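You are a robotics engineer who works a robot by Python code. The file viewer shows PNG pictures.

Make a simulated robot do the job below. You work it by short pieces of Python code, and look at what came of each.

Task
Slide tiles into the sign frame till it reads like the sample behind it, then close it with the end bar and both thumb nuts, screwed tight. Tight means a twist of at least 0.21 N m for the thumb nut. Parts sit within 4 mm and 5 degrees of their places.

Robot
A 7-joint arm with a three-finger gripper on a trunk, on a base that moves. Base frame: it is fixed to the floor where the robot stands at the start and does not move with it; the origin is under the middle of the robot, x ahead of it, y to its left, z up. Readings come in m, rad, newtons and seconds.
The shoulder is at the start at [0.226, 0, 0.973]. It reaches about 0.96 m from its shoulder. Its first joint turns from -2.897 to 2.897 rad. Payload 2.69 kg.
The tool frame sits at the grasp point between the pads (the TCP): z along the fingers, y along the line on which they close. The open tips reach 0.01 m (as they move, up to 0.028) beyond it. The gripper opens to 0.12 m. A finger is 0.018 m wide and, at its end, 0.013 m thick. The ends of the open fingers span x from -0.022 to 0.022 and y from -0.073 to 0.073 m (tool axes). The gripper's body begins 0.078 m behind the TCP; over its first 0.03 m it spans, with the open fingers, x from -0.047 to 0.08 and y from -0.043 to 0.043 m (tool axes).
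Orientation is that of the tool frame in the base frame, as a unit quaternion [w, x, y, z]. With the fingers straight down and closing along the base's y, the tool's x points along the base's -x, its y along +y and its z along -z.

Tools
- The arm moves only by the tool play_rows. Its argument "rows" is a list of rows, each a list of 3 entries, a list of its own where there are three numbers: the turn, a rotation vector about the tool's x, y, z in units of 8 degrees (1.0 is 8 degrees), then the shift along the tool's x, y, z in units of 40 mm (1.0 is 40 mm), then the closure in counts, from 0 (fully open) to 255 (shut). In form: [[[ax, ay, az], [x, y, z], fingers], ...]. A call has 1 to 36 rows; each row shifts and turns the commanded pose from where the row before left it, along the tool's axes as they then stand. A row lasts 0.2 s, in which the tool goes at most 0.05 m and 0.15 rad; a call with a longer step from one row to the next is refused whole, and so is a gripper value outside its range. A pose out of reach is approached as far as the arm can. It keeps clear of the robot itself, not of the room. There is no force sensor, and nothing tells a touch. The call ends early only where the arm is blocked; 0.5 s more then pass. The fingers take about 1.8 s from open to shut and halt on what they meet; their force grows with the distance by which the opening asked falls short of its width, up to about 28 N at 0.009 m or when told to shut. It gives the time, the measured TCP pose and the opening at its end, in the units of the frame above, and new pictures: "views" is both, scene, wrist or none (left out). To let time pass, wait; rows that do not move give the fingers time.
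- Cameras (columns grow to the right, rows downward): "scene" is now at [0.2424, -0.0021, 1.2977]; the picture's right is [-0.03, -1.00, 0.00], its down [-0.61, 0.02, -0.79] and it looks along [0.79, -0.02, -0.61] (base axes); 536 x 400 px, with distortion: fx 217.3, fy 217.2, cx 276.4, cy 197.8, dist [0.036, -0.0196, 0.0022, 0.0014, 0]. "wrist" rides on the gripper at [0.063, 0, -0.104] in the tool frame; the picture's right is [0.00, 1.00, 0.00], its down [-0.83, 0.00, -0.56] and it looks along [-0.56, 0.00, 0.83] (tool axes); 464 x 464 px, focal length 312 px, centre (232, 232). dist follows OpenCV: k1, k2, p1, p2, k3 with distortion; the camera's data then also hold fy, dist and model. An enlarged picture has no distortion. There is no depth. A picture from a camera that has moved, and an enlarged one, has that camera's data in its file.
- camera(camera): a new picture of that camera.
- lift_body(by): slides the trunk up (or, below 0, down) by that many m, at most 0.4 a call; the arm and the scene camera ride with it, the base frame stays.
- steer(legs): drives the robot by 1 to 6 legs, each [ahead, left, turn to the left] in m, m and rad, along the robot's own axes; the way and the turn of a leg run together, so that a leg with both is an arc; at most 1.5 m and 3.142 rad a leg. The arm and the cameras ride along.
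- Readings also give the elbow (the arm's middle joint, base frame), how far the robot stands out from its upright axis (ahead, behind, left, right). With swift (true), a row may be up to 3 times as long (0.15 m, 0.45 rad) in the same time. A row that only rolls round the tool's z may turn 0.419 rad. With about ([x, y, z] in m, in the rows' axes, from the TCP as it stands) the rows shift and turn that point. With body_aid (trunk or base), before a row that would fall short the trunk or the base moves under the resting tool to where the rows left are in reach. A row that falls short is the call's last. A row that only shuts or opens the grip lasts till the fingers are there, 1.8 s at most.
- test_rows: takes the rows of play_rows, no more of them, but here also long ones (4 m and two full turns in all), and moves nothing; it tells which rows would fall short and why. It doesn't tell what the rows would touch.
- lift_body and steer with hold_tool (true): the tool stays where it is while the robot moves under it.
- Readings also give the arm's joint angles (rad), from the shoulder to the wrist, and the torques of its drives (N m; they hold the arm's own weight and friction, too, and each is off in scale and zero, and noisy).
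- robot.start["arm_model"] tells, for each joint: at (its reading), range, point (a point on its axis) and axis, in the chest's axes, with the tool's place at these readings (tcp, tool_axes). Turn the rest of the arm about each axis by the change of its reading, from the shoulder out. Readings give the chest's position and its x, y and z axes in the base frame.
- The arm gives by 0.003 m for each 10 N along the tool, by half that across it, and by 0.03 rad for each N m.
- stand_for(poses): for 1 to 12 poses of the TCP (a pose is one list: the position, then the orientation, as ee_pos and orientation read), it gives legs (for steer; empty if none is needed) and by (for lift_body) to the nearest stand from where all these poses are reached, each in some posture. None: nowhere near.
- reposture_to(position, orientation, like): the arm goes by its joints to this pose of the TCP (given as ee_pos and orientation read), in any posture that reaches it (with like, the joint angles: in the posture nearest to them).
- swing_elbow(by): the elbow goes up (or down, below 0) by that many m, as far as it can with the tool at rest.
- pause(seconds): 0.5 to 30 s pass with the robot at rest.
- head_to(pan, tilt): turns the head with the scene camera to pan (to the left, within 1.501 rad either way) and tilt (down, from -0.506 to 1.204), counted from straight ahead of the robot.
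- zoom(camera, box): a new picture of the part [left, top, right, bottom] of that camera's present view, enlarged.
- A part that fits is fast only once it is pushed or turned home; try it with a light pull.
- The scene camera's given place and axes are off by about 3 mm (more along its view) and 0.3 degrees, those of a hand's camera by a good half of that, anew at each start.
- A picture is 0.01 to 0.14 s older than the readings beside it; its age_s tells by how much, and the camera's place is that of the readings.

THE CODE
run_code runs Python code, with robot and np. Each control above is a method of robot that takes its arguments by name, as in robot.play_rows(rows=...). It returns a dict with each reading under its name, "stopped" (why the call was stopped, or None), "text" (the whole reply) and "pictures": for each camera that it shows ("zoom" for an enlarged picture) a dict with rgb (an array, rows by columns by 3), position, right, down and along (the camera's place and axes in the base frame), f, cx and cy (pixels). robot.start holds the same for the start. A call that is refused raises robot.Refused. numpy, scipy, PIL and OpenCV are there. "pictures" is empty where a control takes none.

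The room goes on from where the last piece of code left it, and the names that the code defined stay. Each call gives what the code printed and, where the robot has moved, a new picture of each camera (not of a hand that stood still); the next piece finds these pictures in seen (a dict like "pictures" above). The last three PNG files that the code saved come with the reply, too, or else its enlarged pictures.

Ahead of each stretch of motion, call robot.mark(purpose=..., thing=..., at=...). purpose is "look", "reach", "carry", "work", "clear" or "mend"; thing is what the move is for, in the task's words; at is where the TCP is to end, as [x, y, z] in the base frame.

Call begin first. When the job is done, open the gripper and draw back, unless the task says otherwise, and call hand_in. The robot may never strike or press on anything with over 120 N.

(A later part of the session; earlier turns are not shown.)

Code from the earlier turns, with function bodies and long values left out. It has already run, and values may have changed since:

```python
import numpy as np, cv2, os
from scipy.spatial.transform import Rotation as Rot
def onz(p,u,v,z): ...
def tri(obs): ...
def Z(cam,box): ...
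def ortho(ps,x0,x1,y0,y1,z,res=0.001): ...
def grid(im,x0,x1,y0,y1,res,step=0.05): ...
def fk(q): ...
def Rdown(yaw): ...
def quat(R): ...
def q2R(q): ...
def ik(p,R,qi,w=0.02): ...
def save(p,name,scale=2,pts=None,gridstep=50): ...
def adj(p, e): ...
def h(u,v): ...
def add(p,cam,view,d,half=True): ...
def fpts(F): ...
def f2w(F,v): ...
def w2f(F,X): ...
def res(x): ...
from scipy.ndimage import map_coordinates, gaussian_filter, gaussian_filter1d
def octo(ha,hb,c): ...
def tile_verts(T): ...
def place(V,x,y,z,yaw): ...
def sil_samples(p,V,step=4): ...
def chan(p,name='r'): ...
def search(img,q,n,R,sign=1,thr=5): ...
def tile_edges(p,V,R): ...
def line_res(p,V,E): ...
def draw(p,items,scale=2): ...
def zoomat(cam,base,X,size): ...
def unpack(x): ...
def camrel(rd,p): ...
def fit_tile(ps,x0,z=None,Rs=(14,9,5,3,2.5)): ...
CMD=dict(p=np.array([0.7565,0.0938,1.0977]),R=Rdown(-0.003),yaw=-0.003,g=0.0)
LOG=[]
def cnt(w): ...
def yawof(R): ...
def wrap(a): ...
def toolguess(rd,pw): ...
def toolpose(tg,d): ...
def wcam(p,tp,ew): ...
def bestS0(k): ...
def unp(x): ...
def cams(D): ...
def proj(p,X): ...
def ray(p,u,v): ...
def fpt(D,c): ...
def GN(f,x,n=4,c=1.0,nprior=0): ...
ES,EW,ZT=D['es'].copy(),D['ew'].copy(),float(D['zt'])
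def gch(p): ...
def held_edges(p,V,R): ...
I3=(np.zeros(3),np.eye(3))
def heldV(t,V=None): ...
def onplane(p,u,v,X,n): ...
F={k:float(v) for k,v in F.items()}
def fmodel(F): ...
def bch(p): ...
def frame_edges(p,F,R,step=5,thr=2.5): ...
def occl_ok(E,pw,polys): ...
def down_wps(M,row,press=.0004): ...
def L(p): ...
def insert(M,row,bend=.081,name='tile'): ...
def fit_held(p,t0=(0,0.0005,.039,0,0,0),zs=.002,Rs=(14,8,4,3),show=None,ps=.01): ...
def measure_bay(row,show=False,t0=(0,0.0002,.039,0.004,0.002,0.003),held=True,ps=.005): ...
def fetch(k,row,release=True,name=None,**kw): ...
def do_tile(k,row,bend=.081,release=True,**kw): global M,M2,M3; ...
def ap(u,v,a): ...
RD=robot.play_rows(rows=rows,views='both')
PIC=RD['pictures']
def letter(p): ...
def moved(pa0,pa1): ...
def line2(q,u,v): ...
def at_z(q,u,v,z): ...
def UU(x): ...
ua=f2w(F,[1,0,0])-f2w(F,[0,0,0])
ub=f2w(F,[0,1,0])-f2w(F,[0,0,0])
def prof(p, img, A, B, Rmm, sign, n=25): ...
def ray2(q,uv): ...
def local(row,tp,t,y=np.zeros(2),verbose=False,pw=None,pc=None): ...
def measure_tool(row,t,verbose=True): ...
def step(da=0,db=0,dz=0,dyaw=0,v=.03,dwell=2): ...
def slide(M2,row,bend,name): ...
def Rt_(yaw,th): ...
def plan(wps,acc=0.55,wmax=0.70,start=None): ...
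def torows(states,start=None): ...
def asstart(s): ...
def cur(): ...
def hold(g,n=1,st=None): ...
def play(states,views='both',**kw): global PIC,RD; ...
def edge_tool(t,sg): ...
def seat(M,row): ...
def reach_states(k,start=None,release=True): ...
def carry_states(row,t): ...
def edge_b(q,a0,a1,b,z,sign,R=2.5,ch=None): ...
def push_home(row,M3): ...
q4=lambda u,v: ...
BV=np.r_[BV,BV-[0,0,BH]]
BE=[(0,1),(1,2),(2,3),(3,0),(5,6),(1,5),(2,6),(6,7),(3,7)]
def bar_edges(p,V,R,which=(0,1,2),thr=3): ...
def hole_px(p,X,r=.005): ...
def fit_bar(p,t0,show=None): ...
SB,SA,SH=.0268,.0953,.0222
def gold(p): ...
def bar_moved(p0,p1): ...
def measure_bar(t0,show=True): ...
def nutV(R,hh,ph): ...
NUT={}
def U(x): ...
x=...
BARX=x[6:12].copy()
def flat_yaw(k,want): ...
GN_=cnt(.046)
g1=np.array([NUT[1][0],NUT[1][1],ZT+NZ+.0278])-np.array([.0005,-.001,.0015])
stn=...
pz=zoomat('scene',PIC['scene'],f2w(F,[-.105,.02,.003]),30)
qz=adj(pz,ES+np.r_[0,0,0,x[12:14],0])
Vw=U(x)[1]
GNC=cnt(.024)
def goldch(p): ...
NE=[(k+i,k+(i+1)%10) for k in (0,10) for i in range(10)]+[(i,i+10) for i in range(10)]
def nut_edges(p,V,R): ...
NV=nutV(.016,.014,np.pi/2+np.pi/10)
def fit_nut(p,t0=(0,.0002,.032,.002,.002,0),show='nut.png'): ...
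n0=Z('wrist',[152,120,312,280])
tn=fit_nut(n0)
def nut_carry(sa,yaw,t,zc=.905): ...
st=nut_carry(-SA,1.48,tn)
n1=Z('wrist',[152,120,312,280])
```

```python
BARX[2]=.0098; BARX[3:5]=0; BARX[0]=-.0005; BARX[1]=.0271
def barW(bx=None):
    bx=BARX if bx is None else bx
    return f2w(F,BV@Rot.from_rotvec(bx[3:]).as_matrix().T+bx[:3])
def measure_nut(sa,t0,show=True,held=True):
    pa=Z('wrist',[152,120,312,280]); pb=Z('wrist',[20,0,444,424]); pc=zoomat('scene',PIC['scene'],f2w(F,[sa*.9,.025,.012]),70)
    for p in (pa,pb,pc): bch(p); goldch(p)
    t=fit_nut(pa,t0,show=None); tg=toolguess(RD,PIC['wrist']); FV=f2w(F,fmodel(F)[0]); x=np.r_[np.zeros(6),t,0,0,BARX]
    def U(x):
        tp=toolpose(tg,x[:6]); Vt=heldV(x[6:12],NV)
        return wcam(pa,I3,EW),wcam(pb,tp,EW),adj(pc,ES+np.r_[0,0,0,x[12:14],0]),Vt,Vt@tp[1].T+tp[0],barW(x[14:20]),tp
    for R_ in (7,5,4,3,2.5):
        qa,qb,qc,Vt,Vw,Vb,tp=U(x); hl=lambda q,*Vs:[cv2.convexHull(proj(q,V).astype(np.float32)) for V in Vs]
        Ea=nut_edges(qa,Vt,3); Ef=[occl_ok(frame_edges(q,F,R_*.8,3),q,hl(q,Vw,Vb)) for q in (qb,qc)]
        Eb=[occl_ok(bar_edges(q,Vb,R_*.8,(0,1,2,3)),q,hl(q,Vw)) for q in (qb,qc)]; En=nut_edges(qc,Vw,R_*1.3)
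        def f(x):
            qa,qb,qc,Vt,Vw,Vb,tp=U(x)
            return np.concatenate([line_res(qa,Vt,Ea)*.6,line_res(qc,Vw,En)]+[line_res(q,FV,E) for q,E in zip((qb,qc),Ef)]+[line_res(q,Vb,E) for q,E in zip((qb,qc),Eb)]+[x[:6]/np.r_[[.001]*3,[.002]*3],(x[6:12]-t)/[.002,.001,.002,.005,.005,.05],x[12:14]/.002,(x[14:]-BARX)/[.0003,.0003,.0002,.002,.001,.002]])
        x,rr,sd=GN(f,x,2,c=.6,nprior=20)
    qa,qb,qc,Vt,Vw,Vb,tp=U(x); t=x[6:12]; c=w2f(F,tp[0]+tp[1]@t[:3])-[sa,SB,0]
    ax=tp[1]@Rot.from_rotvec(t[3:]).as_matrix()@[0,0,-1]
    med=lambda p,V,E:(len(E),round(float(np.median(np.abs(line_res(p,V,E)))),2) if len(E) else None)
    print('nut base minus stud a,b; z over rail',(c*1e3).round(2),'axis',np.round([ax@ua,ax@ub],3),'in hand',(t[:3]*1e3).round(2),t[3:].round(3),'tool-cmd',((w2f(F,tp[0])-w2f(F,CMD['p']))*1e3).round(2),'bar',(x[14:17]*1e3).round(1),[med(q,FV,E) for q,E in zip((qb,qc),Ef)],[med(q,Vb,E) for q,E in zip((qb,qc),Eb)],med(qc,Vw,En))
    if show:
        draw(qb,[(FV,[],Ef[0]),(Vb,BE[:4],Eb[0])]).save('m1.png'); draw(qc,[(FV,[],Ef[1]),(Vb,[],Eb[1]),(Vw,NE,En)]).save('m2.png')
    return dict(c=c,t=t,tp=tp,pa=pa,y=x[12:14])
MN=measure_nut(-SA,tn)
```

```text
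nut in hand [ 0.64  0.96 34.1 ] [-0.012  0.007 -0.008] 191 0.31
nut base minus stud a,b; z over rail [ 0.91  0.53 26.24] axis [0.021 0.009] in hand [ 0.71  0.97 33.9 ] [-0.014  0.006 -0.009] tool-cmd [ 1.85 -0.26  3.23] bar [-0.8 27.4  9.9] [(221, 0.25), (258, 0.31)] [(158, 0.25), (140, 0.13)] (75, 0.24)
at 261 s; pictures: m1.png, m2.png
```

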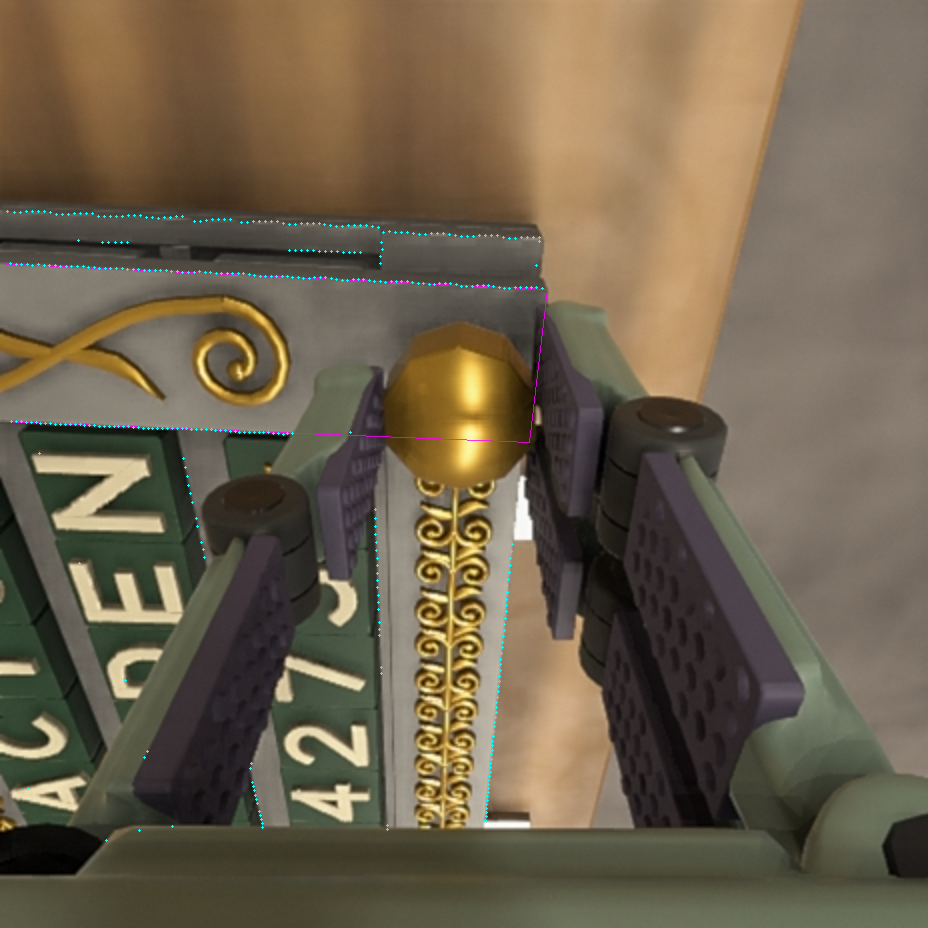

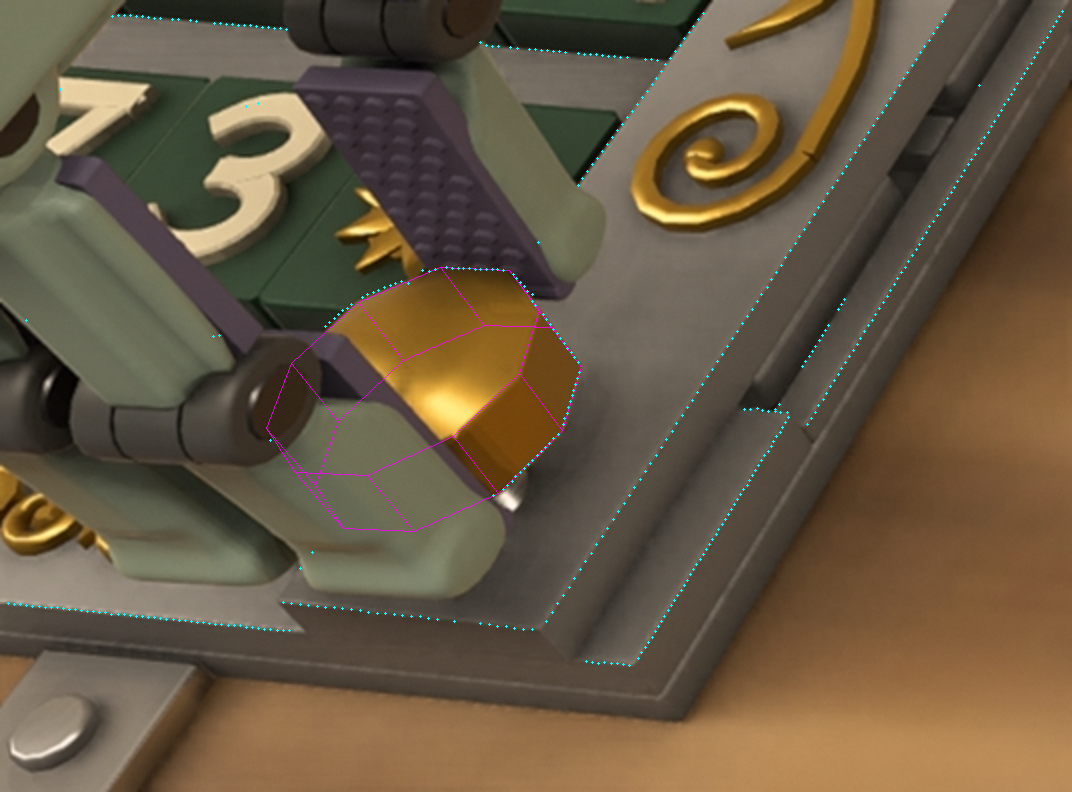

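```python
CMD['R']=Rot.from_rotvec([.001,.004,0]).as_matrix()@CMD['R']
p1=CMD['p']-ua*.0009-ub*.0006
st=plan([dict(p=p1-[0,0,.001],v=.015,r=.0005),dict(p=p1-[0,0,.0072],v=.015)])
play(st+hold(GNC,2,st[-1])); print(RD['joint angles'],RD['joint torques']); MN=measure_nut(-SA,tn)
```

```text
t 261.6 cmd [0.7037 0.3248 0.8849] read-cmd mm [ 0.7 -1.   3.6] rot [ 0.003  0.003 -0.01 ] w 0.0311 stopped None
[0.148, 1.759, -1.288, 1.979, -1.278, 1.744, -2.737] [1.08, 13.61, 8.16, -0.85, 0.26, 0.74, -0.04]
nut in hand [ 0.58  0.95 34.18] [-0.011  0.006 -0.008] 191 0.28
nut base minus stud a,b; z over rail [ 0.05 -0.05 19.35] axis [0.021 0.004] in hand [ 0.7   0.98 33.89] [-0.014  0.005 -0.012] tool-cmd [ 1.89 -0.39  3.53] bar [-0.7 27.4 10. ] [(244, 0.26), (249, 0.27)] [(146, 0.35), (114, 0.11)] (80, 0.25)
at 262 s; pictures: scene, wrist, m1.png, m2.png
```

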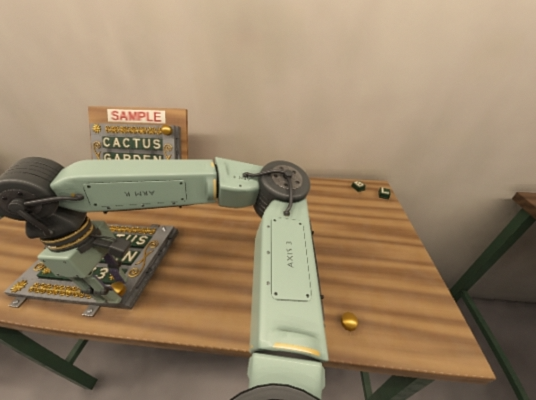

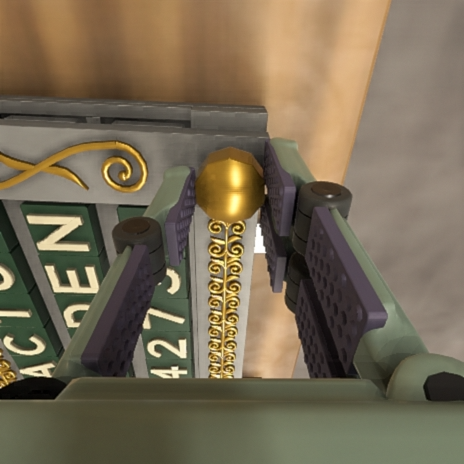

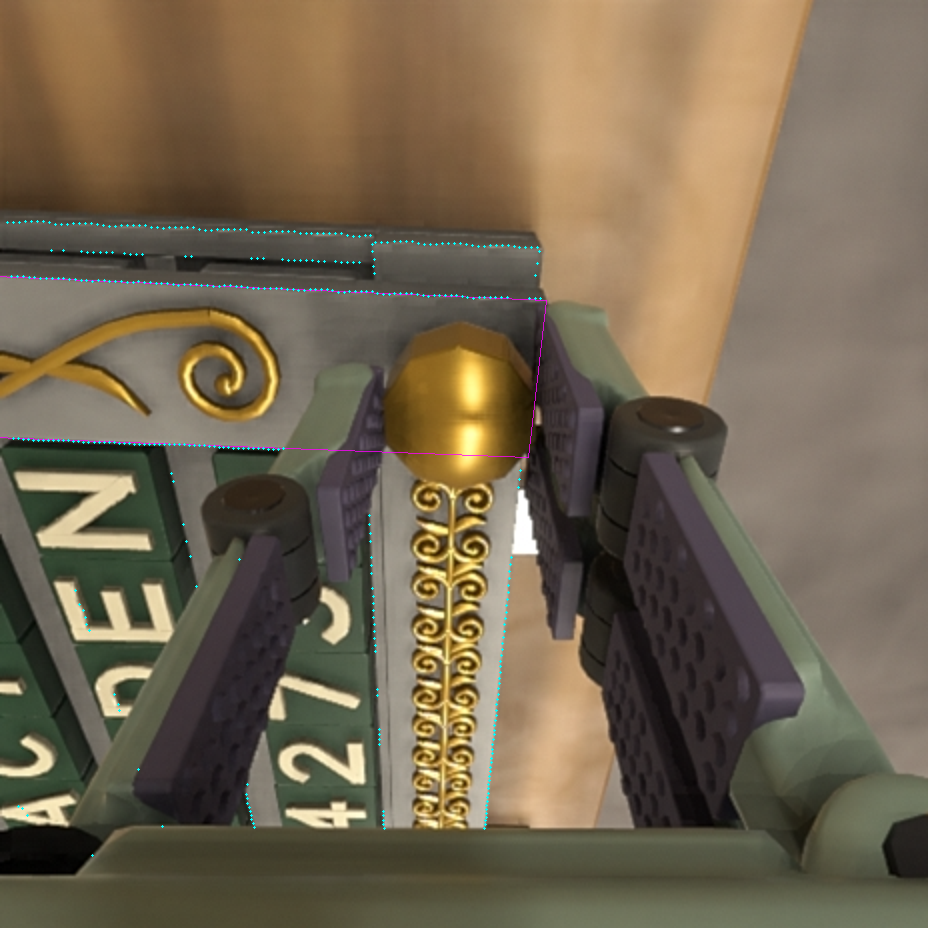

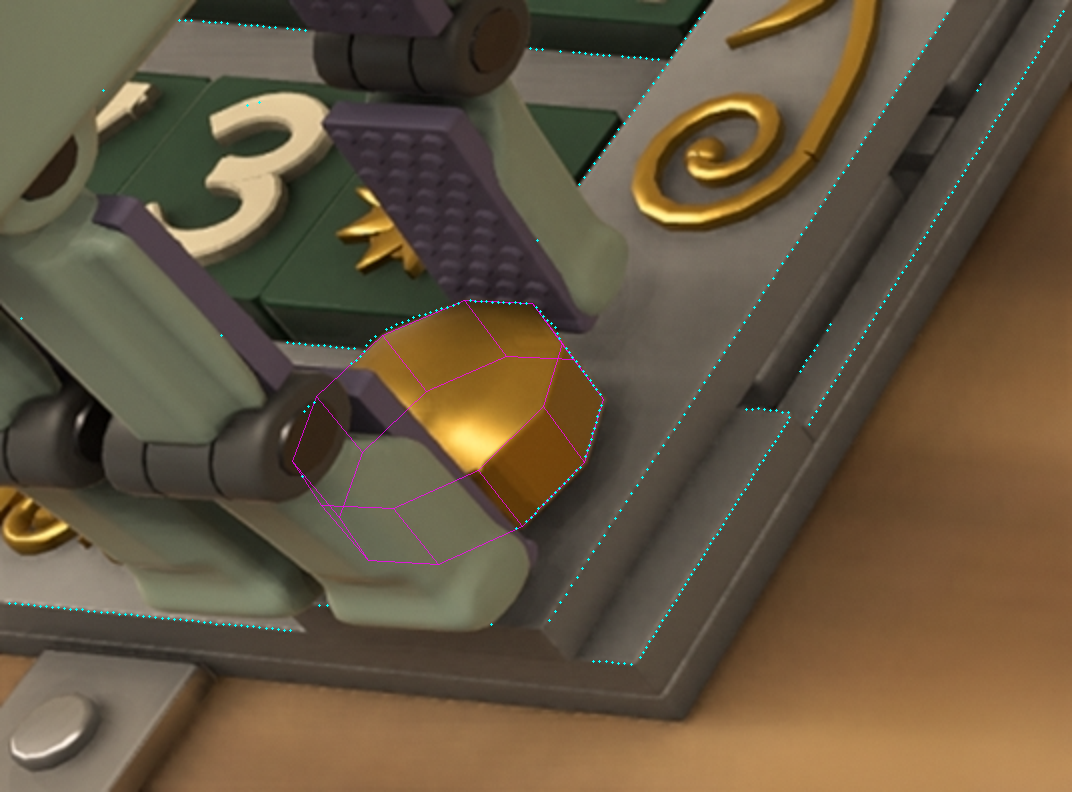

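```python
step(dz=-.0025,v=.012); print(RD['joint angles'],RD['joint torques']); MN=measure_nut(-SA,tn,show=False)
```

```text
t 262.5 cmd [0.7037 0.3248 0.8824] read-cmd mm [ 1.1 -1.2  3.5] rot [ 0.004  0.004 -0.01 ] w 0.0311 stopped None
[0.148, 1.756, -1.292, 1.984, -1.283, 1.74, -2.735] [1.5, 13.98, 8.22, -0.98, 0.34, 1.27, -0.08]
nut in hand [ 0.47  0.96 34.28] [-0.011  0.008 -0.011] 191 0.44
nut base minus stud a,b; z over rail [-0.12  0.18 16.24] axis [0.021 0.006] in hand [ 0.61  0.99 33.98] [-0.014  0.009 -0.016] tool-cmd [ 1.76 -0.3   3.01] bar [-0.5 27.4 10. ] [(239, 0.31), (244, 0.28)] [(142, 0.37), (106, 0.12)] (82, 0.38)
at 263 s; pictures: scene, wrist, 746_zoom.png, 747_zoom.png, 748_zoom.png
```

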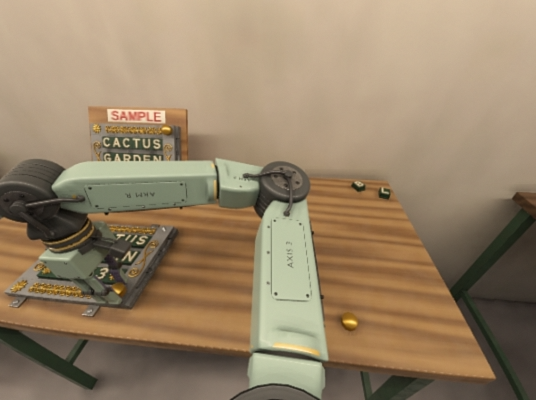

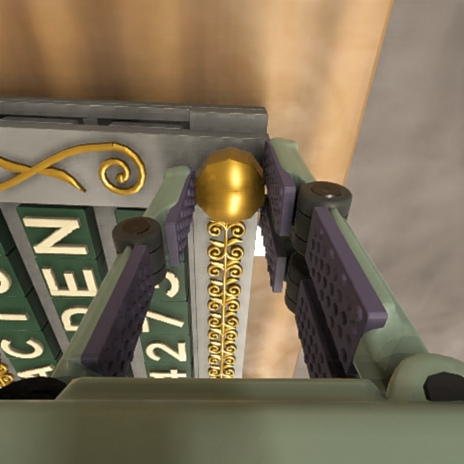

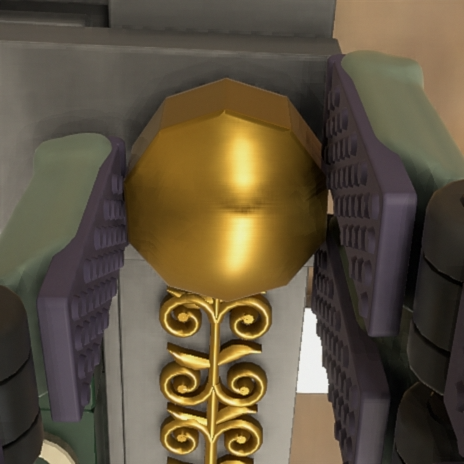

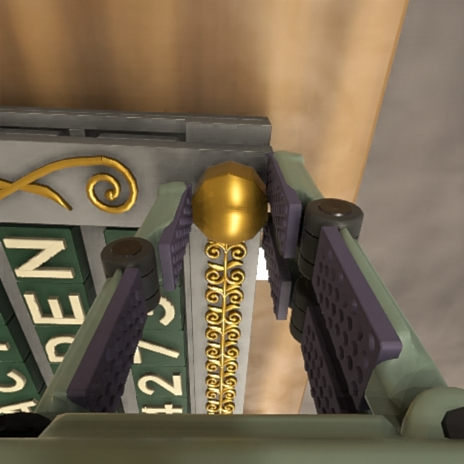

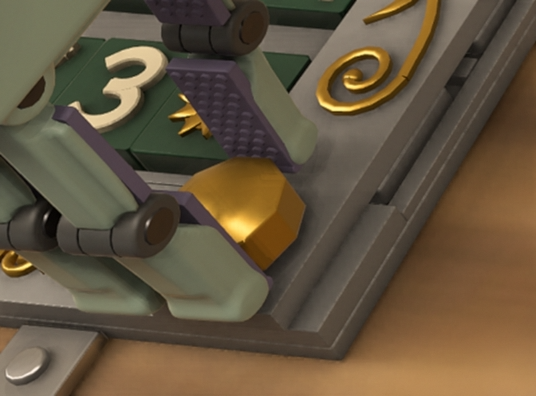

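```python
step(dz=-.0025,db=.0007,v=.012); print(RD['joint angles'],RD['joint torques']); MN=measure_nut(-SA,tn,show=False)
```

```text
t 263.4 cmd [0.7038 0.3255 0.8799] read-cmd mm [ 1.6 -1.5  5.1] rot [ 0.001  0.001 -0.01 ] w 0.0311 stopped None
[0.145, 1.756, -1.295, 1.981, -1.285, 1.74, -2.735] [0.61, 13.36, 7.36, -0.61, 0.12, 0.09, -0.07]
nut in hand [ 0.35  0.95 34.46] [-0.01   0.008 -0.016] 188 0.32
nut base minus stud a,b; z over rail [-0.24  0.59 15.23] axis [0.019 0.011] in hand [ 0.51  0.99 34.13] [-0.012  0.009 -0.022] tool-cmd [ 1.63 -0.54  4.64] bar [-0.3 27.4 10. ] [(250, 0.3), (231, 0.27)] [(142, 0.33), (110, 0.12)] (81, 0.3)
at 263 s; pictures: scene, wrist, 751_zoom.png, 752_zoom.png, 753_zoom.png
```

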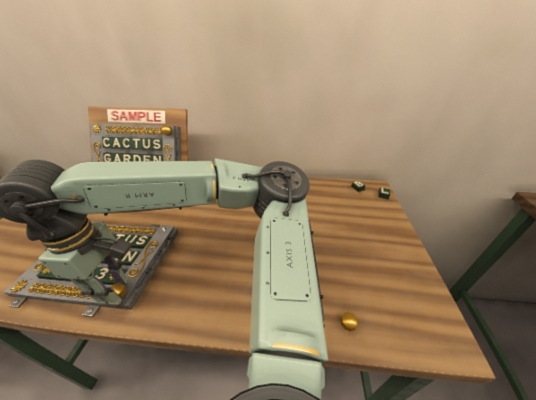

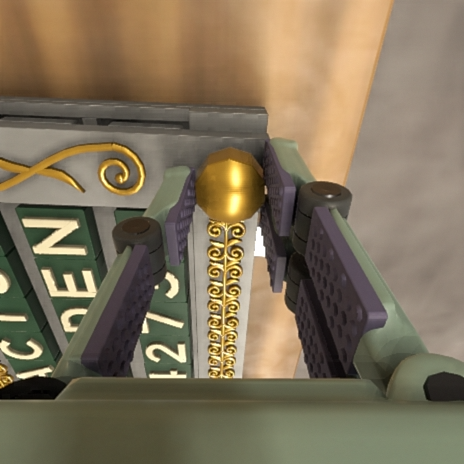

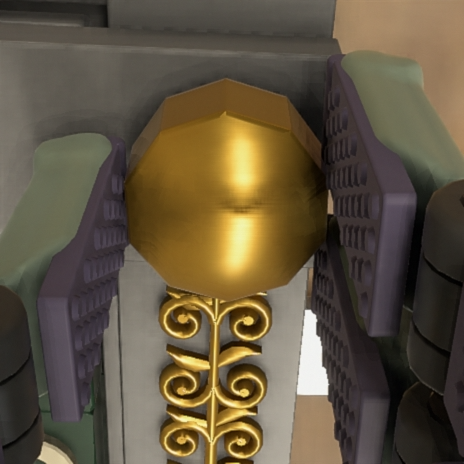

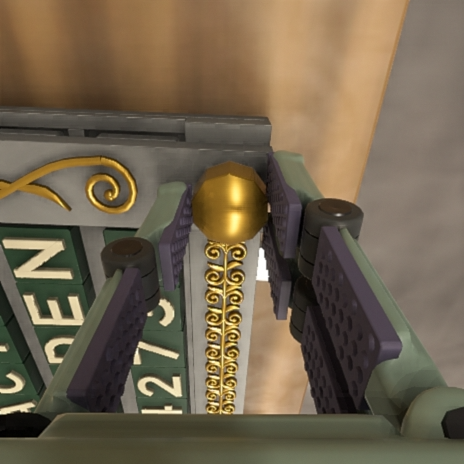

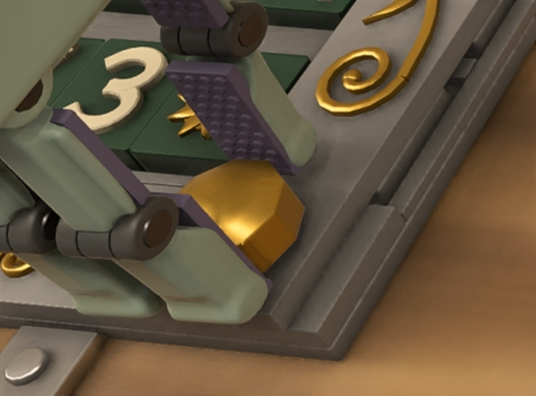

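```python
def roll(angle,e,g,rate=.36,pre=(),post=(),views='both'):
    # turns about the tool's z through the point e (tool axes); pre and post are grip values of resting rows
    global RD,PIC
    n=max(1,int(np.ceil(abs(angle)/rate))); w=np.ones(n+ (1 if n>2 else 0))
    if n>2: w[0]=w[-1]=.5
    w*=angle/w.sum()
    rows=[[[0,0,0],[0,0,0],int(round(x_))] for x_ in pre]+[[[0,0,float(a/np.radians(8))],[0,0,0],int(round(g))] for a in w]+[[[0,0,0],[0,0,0],int(round(x_))] for x_ in post]
    e=np.array([e[0],e[1],0.])
    RD=robot.play_rows(rows=rows,about=[float(v) for v in e],views=views)
    R2=Rt_(CMD['yaw']-angle,0); CMD.update(p=CMD['p']+CMD['R']@e-R2@e,R=R2,yaw=CMD['yaw']-angle,g=rows[-1][2]); LOG.append((dict(CMD),RD))
    if RD['pictures']: PIC=RD['pictures']
    er=Rot.from_matrix(q2R(RD['orientation'])@CMD['R'].T).as_rotvec()
    print('t',RD['time'],'read-cmd',((np.array(RD['ee_pos'])-CMD['p'])*1000).round(1),er.round(3),'w',RD['gripper_width'],'j7',RD['joint angles'][6],'torques',RD['joint torques'],RD['stopped'])
    if RD['stopped']: raise RuntimeError(RD['text'])
robot.mark(purpose='work',thing='thumb nut',at=L(CMD['p']-[0,0,.005]))
en=np.array([.0005,.0009])
roll(np.radians(180),en,GNC,rate=.3,post=[GNC])
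MN=measure_nut(-SA,tn)
```

```text
t 266.2 read-cmd [ 0.8 -0.8  4.8] [ 0.003 -0.006  0.   ] w 0.0311 j7 0.354 torques [-0.05, 12.56, 7.48, -0.86, 0.91, -0.01, -0.09] None
nut in hand [ 0.27  0.87 34.02] [-0.     0.007 -0.021] 192 0.33
nut base minus stud a,b; z over rail [-0.28  0.57 14.84] axis [ 0.006 -0.007] in hand [ 0.43  0.9  33.69] [ 0.004  0.005 -0.026] tool-cmd [ 1.3  -0.65  3.82] bar [-0.7 27.1 10.1] [(138, 0.2), (223, 0.22)] [(131, 0.26), (110, 0.33)] (95, 0.44)
at 266 s; pictures: scene, wrist, m1.png, m2.png
```

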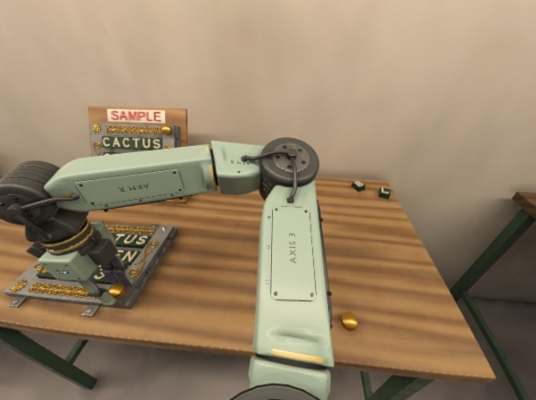

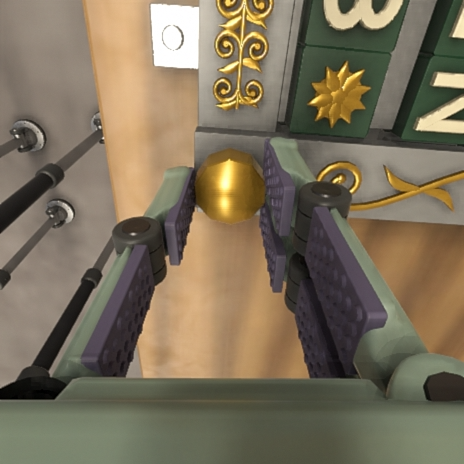

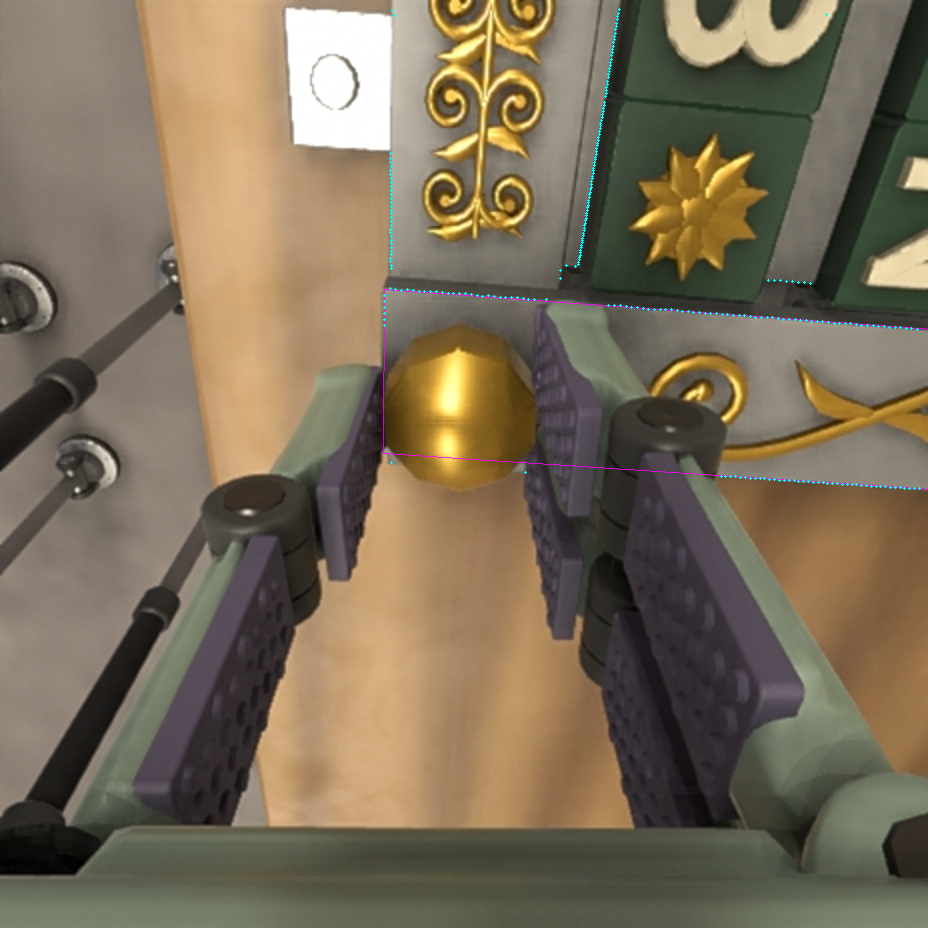

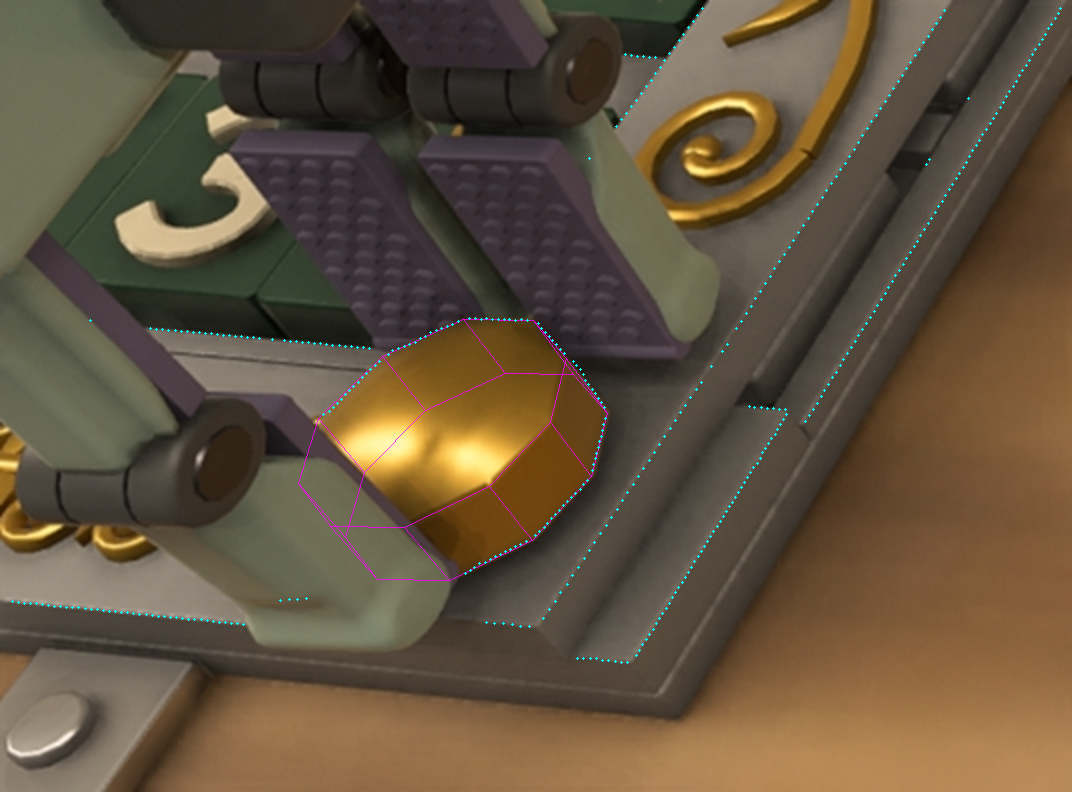

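```python
GNO=cnt(.040); AXN={-SA:np.array([-.00025,.00055])}
def nut_z(sa,z0,show=None):
    pc=zoomat('scene',PIC['scene'],f2w(F,[sa*.9,.025,.012]),70); bch(pc); goldch(pc); FV=f2w(F,fmodel(F)[0]); y=np.zeros(2); c=np.r_[np.array([sa,SB])+AXN[sa]]
    NW=lambda z,ph:f2w(F,nutV(.016,.014,ph)+[c[0],c[1],z]); ph0=CMD['yaw']+np.pi/2+np.pi/10-F['yaw']
    x=np.array([0,0,z0,ph0])
    for R_ in (9,6,4,3):
        q=adj(pc,ES+np.r_[0,0,0,x[:2],0]); Ef=occl_ok(frame_edges(q,F,4,3),q,[cv2.convexHull(proj(q,V).astype(np.float32)) for V in (barW(),NW(*x[2:]))]); En=nut_edges(q,NW(*x[2:]),R_)
        def f(x):
            q=adj(pc,ES+np.r_[0,0,0,x[:2],0]); return np.r_[line_res(q,FV,Ef),line_res(q,NW(*x[2:]),En),x[:2]/.002,(x[3]-ph0)/.2]
        x,rr,sd=GN(f,x,2,c=.6,nprior=3)
    print('   nut base z %.2f, phase to the hand %.3f'%(x[2]*1e3,x[3]-ph0),len(En),round(float(np.median(np.abs(line_res(q,NW(*x[2:]),En)))),2))
    if show: draw(q,[(NW(*x[2:]),NE,En)]).save(show)
    return x[2]
zz=nut_z(-SA,.0148)
def lower(dz,g):
    s=cur(); s[2]+=dz; s[4]=g; play([s],views='none')
roll(np.radians(144),en,GNC,rate=.36,post=[GNC]); zz=nut_z(-SA,zz-.0005)
lower(-.0012,GNO)
roll(-np.radians(324),en,GNO,rate=.41,post=[GNO,GNC,GNC]); zz=nut_z(-SA,zz)
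roll(np.radians(324),en,GNC,rate=.36,post=[GNC]); zz=nut_z(-SA,zz-.001,'m2.png')
```

```text
nut base z 14.86, phase to the hand 0.061 97 0.43
t 268.1 read-cmd [ 0.9 -0.9  3.9] [-0.004 -0.002 -0.005] w 0.0311 j7 2.854 torques [0.44, 13.07, 8.64, -2.19, 0.47, -0.2, -0.08] None
   nut base z 14.70, phase to the hand 0.070 7 0.21
t 268.8 cmd [0.7033 0.3259 0.8787] read-cmd mm [ 1.5 -1.1  4.3] rot [-0.004 -0.002 -0.005] w 0.0399 stopped None
t 273.4 read-cmd [ 1.8 -0.6  3.9] [ 0.001  0.001 -0.001] w 0.031 j7 -2.731 torques [0.48, 13.94, 8.77, -1.02, 0.19, -0.09, -0.12] None
   nut base z 14.39, phase to the hand -0.015 91 0.59
t 277.2 read-cmd [ 1.3 -0.6  2.9] [-0.004  0.005 -0.008] w 0.0309 j7 2.845 torques [-0.12, 13.38, 9.91, -3.19, 0.09, -1.27, -0.02] None
   nut base z 13.73, phase to the hand 0.106 5 0.27
at 277 s; pictures: scene, wrist, m2.png
```

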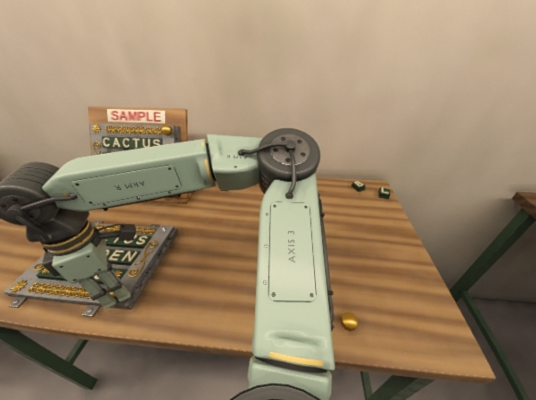

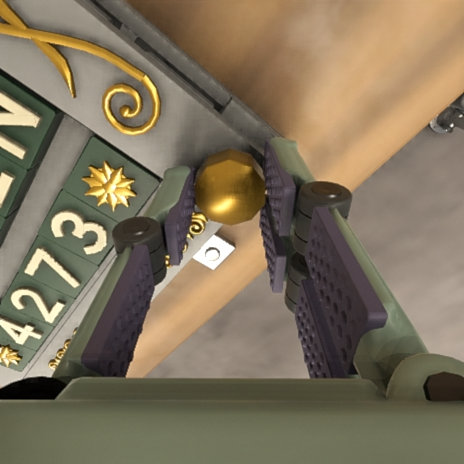

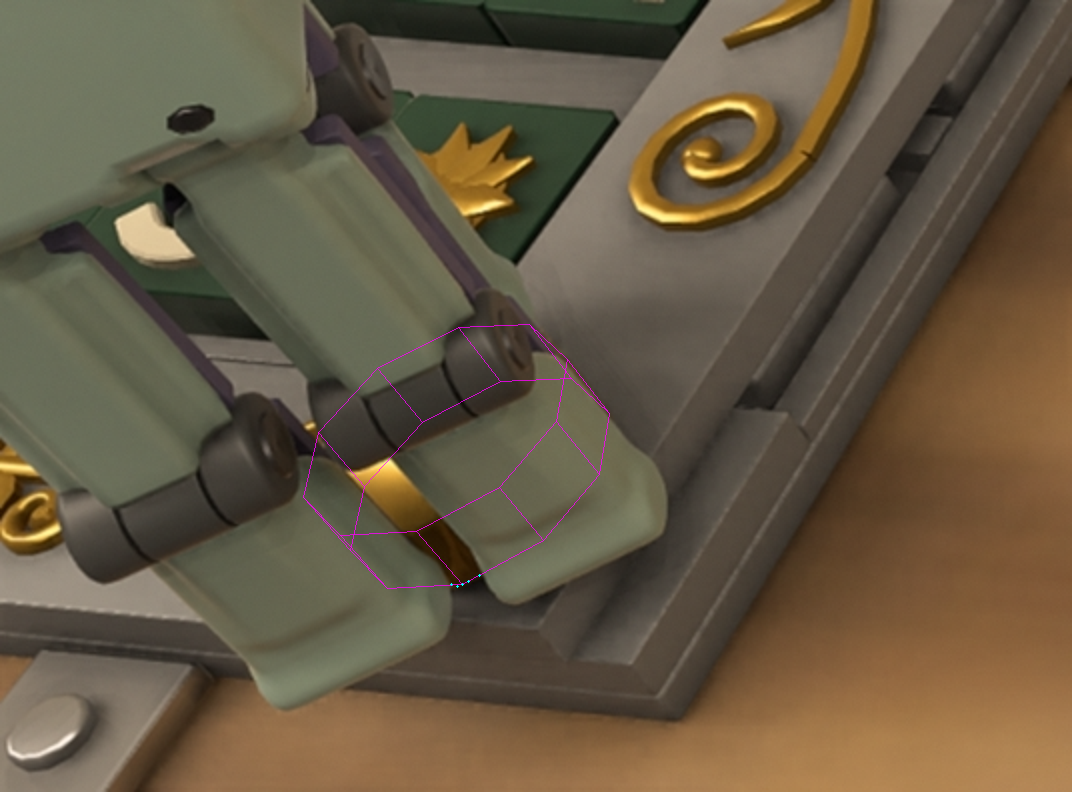

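```python
def cycle(sa,e,zz,n=3,zstop=.0116):
    for i in range(n):
        lower(-.0011,GNO)
        roll(-np.radians(324),e,GNO,rate=.41,post=[GNO,GNC,GNC]); zz=nut_z(sa,zz,'m2.png')
        if zz<zstop: print('near the bar'); return zz,True
        roll(np.radians(324),e,GNC,rate=.38,post=[GNC]); zz-=.0011
    return zz,False
zz,near=cycle(-SA,en,.0133,2)
```

```text
t 277.9 cmd [0.7033 0.3259 0.8776] read-cmd mm [0.7 0.5 3.5] rot [-0.002  0.001 -0.002] w 0.0396 stopped None
t 282.6 read-cmd [ 0.8 -1.7  3.3] [-0.001  0.004 -0.004] w 0.0311 j7 -2.735 torques [0.37, 14.08, 8.7, -1.04, 0.14, -0.09, -0.1] None
   nut base z 13.24, phase to the hand -0.005 89 0.61
t 286.6 read-cmd [ 0.7 -1.5  2.6] [-0.002  0.001 -0.005] w 0.0311 j7 2.857 torques [0.3, 13.58, 9.78, -2.52, 0.2, -0.13, -0.16] None
t 288.0 cmd [0.7033 0.3259 0.8765] read-cmd mm [ 0.8 -1.2  2.4] rot [-0.002  0.001 -0.005] w 0.0402 stopped None
t 292.6 read-cmd [ 0.7 -1.1  2.5] [ 0.     0.003 -0.004] w 0.031 j7 -2.726 torques [-0.3, 13.88, 8.74, -0.03, 0.72, -0.3, -0.04] None
   nut base z 12.00, phase to the hand 0.057 90 0.29
t 296.6 read-cmd [ 1.2 -0.   2.3] [-0.002  0.001 -0.004] w 0.031 j7 2.845 torques [0.81, 14.6, 10.34, -2.84, 0.27, 0.02, -0.14] None
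at 297 s; pictures: scene, wrist, m2.png
```

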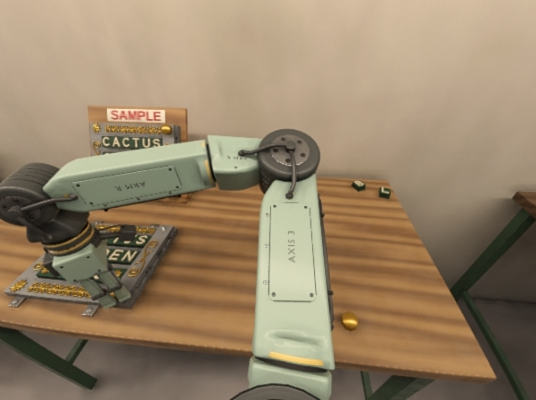

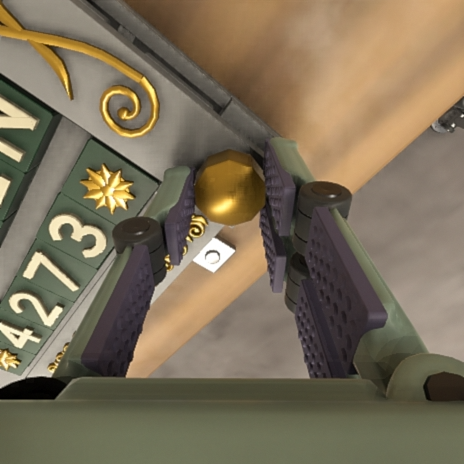

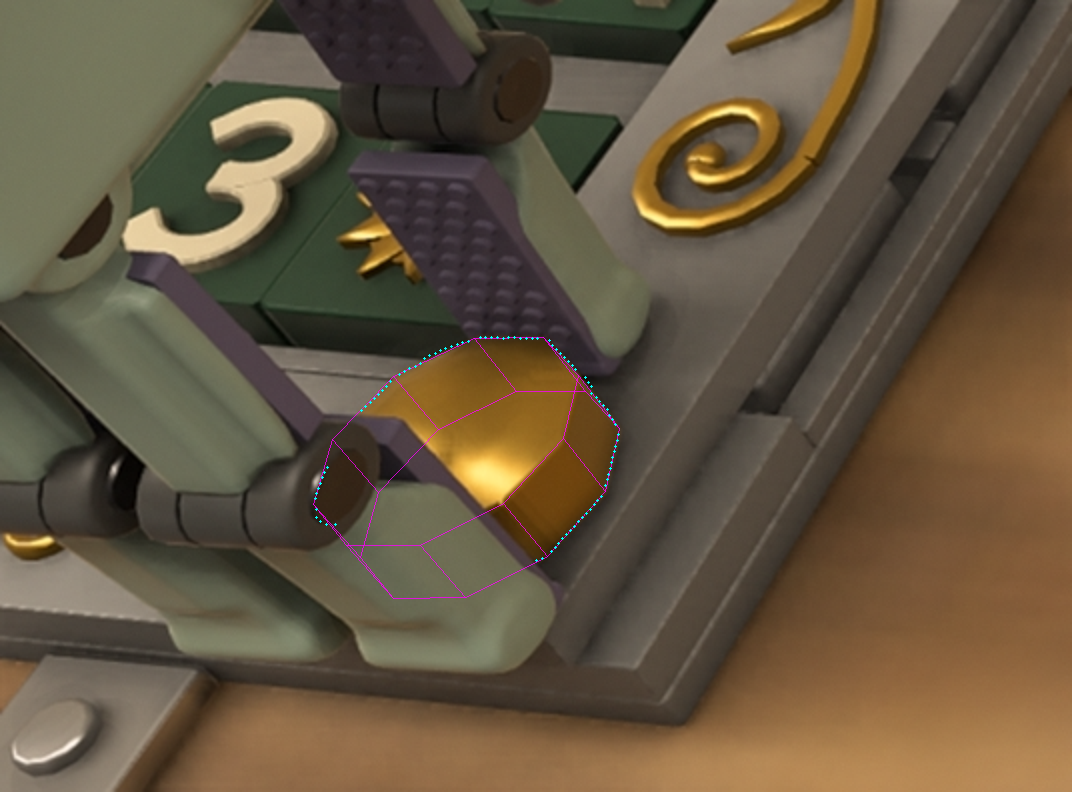

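```python
zz,near=cycle(-SA,en,zz,1,zstop=1)
T7=np.median([rd['joint torques'][6] for _,rd in LOG]); print('j7 baseline',T7,np.std([rd['joint torques'][6] for _,rd in LOG]))
done=np.radians(max(40,(zz-.0104)/.00125*360)); roll(done,en,GNC,rate=.3,post=[GNC])
print(np.degrees(done))
while RD['joint torques'][6]-T7<.12 and done<np.radians(300):
    roll(np.radians(24),en,GNC,rate=.21,post=[GNC]); done+=np.radians(24)
print(np.degrees(done)); tn2=fit_nut(Z('wrist',[152,120,312,280]),tn)
```

```text
t 298.0 cmd [0.7033 0.3259 0.8754] read-cmd mm [1.2 0.1 3.8] rot [-0.002  0.001 -0.004] w 0.0399 stopped None
t 302.6 read-cmd [1.2 0.1 3.9] [-0.001  0.004 -0.005] w 0.0309 j7 -2.738 torques [1.4, 14.17, 8.7, -2.25, -0.49, 0.23, -0.12] None
   nut base z 10.86, phase to the hand 0.012 89 0.43
near the bar
j7 baseline -0.07 0.027993519835450807
t 305.4 read-cmd [1.4 0.  2.9] [ 0.002 -0.001 -0.002] w 0.0309 j7 -0.475 torques [0.8, 14.88, 10.41, -2.67, 0.01, 0.03, -0.06] None
132.4901256304522
t 306.2 read-cmd [ 1.1 -0.3  5.1] [ 0.001  0.002 -0.001] w 0.0309 j7 -0.056 torques [1.63, 14.86, 9.91, -2.28, -0.03, 0.68, 0.04] None
t 307.2 read-cmd [0.9 0.1 3.4] [-0.    -0.003 -0.001] w 0.0304 j7 0.367 torques [-0.08, 13.31, 8.79, -1.68, 0.59, -0.33, -0.01] None
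t 307.9 read-cmd [ 2.  -0.6  3.7] [ 0.005 -0.001  0.004] w 0.0309 j7 0.782 torques [-0.07, 13.2, 8.55, -0.09, 1.6, -0.08, 0.06] None
204.49012563045224
nut in hand [-0.85  0.76 33.49] [-0.     0.005 -0.195] 184 0.13
at 308 s; pictures: scene, wrist, m2.png, nut.png
```

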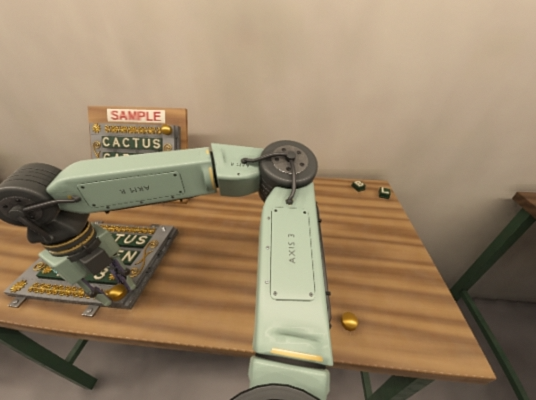

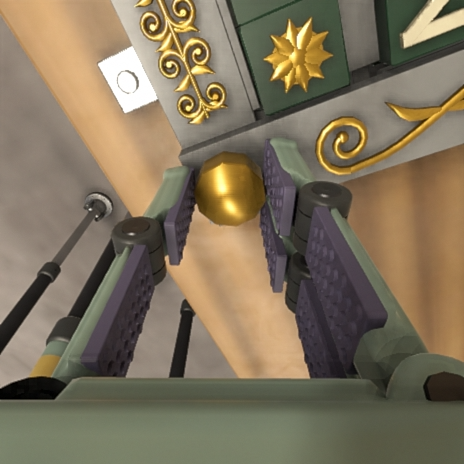

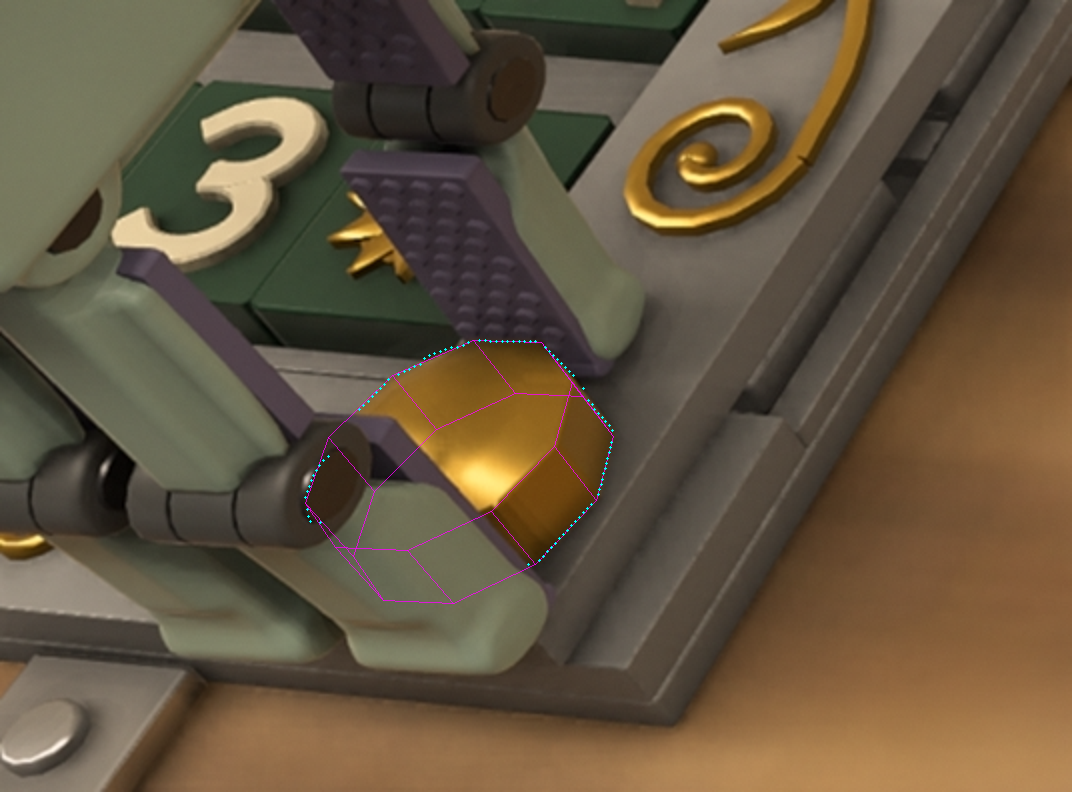

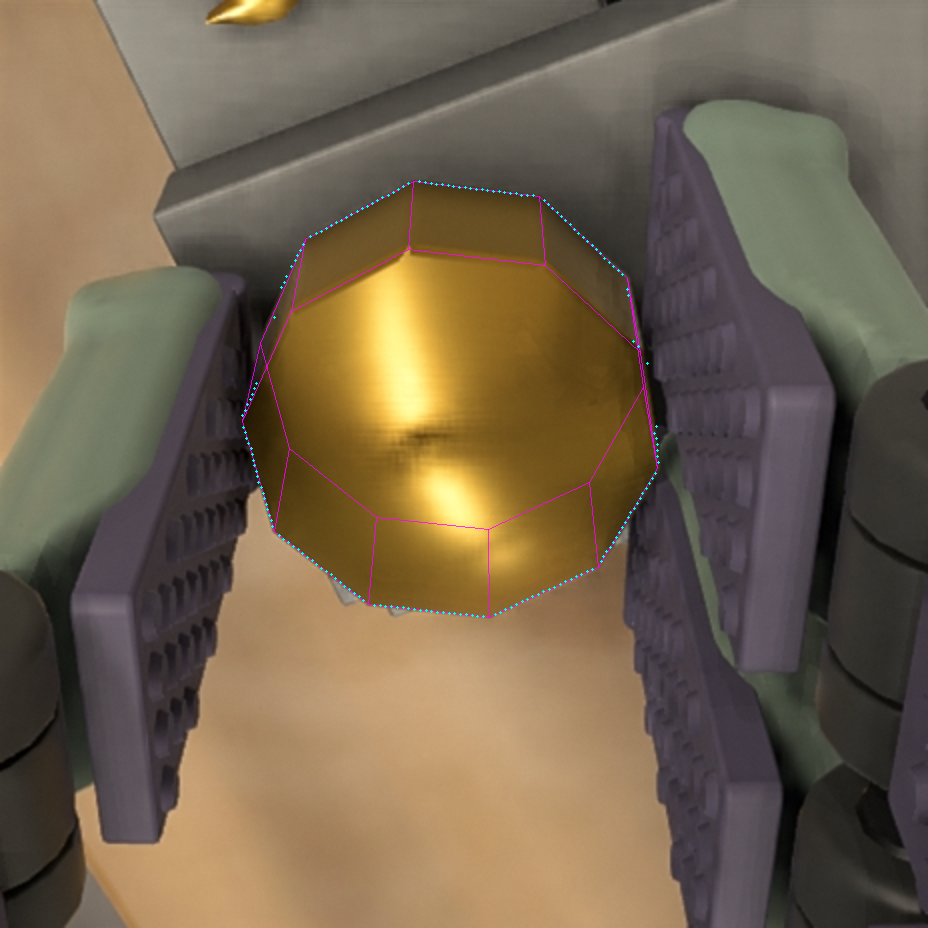

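```python
GF=cnt(.018)
def phase(show=None):
    p=Z('wrist',[152,120,312,280]); pw=wcam(p,I3,EW); best=None
    for ph in (-.25,-.125,0,.125,.25):
        t=np.array([0,.0008,.0335,0,.004,ph]); t0=t.copy()
        for R_ in (12,7,4,3):
            E=nut_edges(pw,heldV(t,NV),R_)
            t,rr,sd=GN(lambda t:np.r_[line_res(pw,heldV(t,NV),E),(t-t0)/[.003,.002,.002,.005,.006,.2]],t,2,c=.7,nprior=6)
        sc=(np.abs(rr[:-6])<.6).sum()
        if best is None or sc>best[0]: best=(sc,t)
    t=best[1]; ph=(t[5]+np.pi/10)%(np.pi/5)-np.pi/10
    absang=np.degrees(-CMD['yaw']+ph)%36
    print('   in hand',(t[:3]*1e3).round(1),'lag %.1f deg, nut angle (mod 36) %.1f, torque over baseline %.2f'%(-np.degrees(ph),absang,RD['joint torques'][6]-T7),best[0])
    return ph,absang
phase()
roll(np.radians(27),en,GF,rate=.21,pre=[GF],post=[]); phase()
roll(np.radians(4),en,GF,post=[GF]); phase()
```

```text
in hand [-0.8  0.7 33.5] lag 11.0 deg, nut angle (mod 36) 0.6, torque over baseline 0.13 162
t 309.4 read-cmd [ 0.9 -2.6  5.2] [0.    0.    0.001] w 0.0309 j7 1.253 torques [0.53, 13.84, 9.19, -1.87, 0.39, -0.17, 0.1] None
   in hand [ 0.6  0.8 33.8] lag -6.5 deg, nut angle (mod 36) 9.2, torque over baseline 0.17 167
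t 310.4 read-cmd [ 1.1 -2.5  5.1] [ 0.002 -0.006  0.004] w 0.0309 j7 1.318 torques [-0.05, 12.62, 7.71, -0.89, 0.82, -0.51, 0.12] None
   in hand [ 0.2  0.9 33.8] lag -2.1 deg, nut angle (mod 36) 8.8, torque over baseline 0.19 157
at 310 s; pictures: scene, wrist, 787_zoom.png, 789_zoom.png, 791_zoom.png
```

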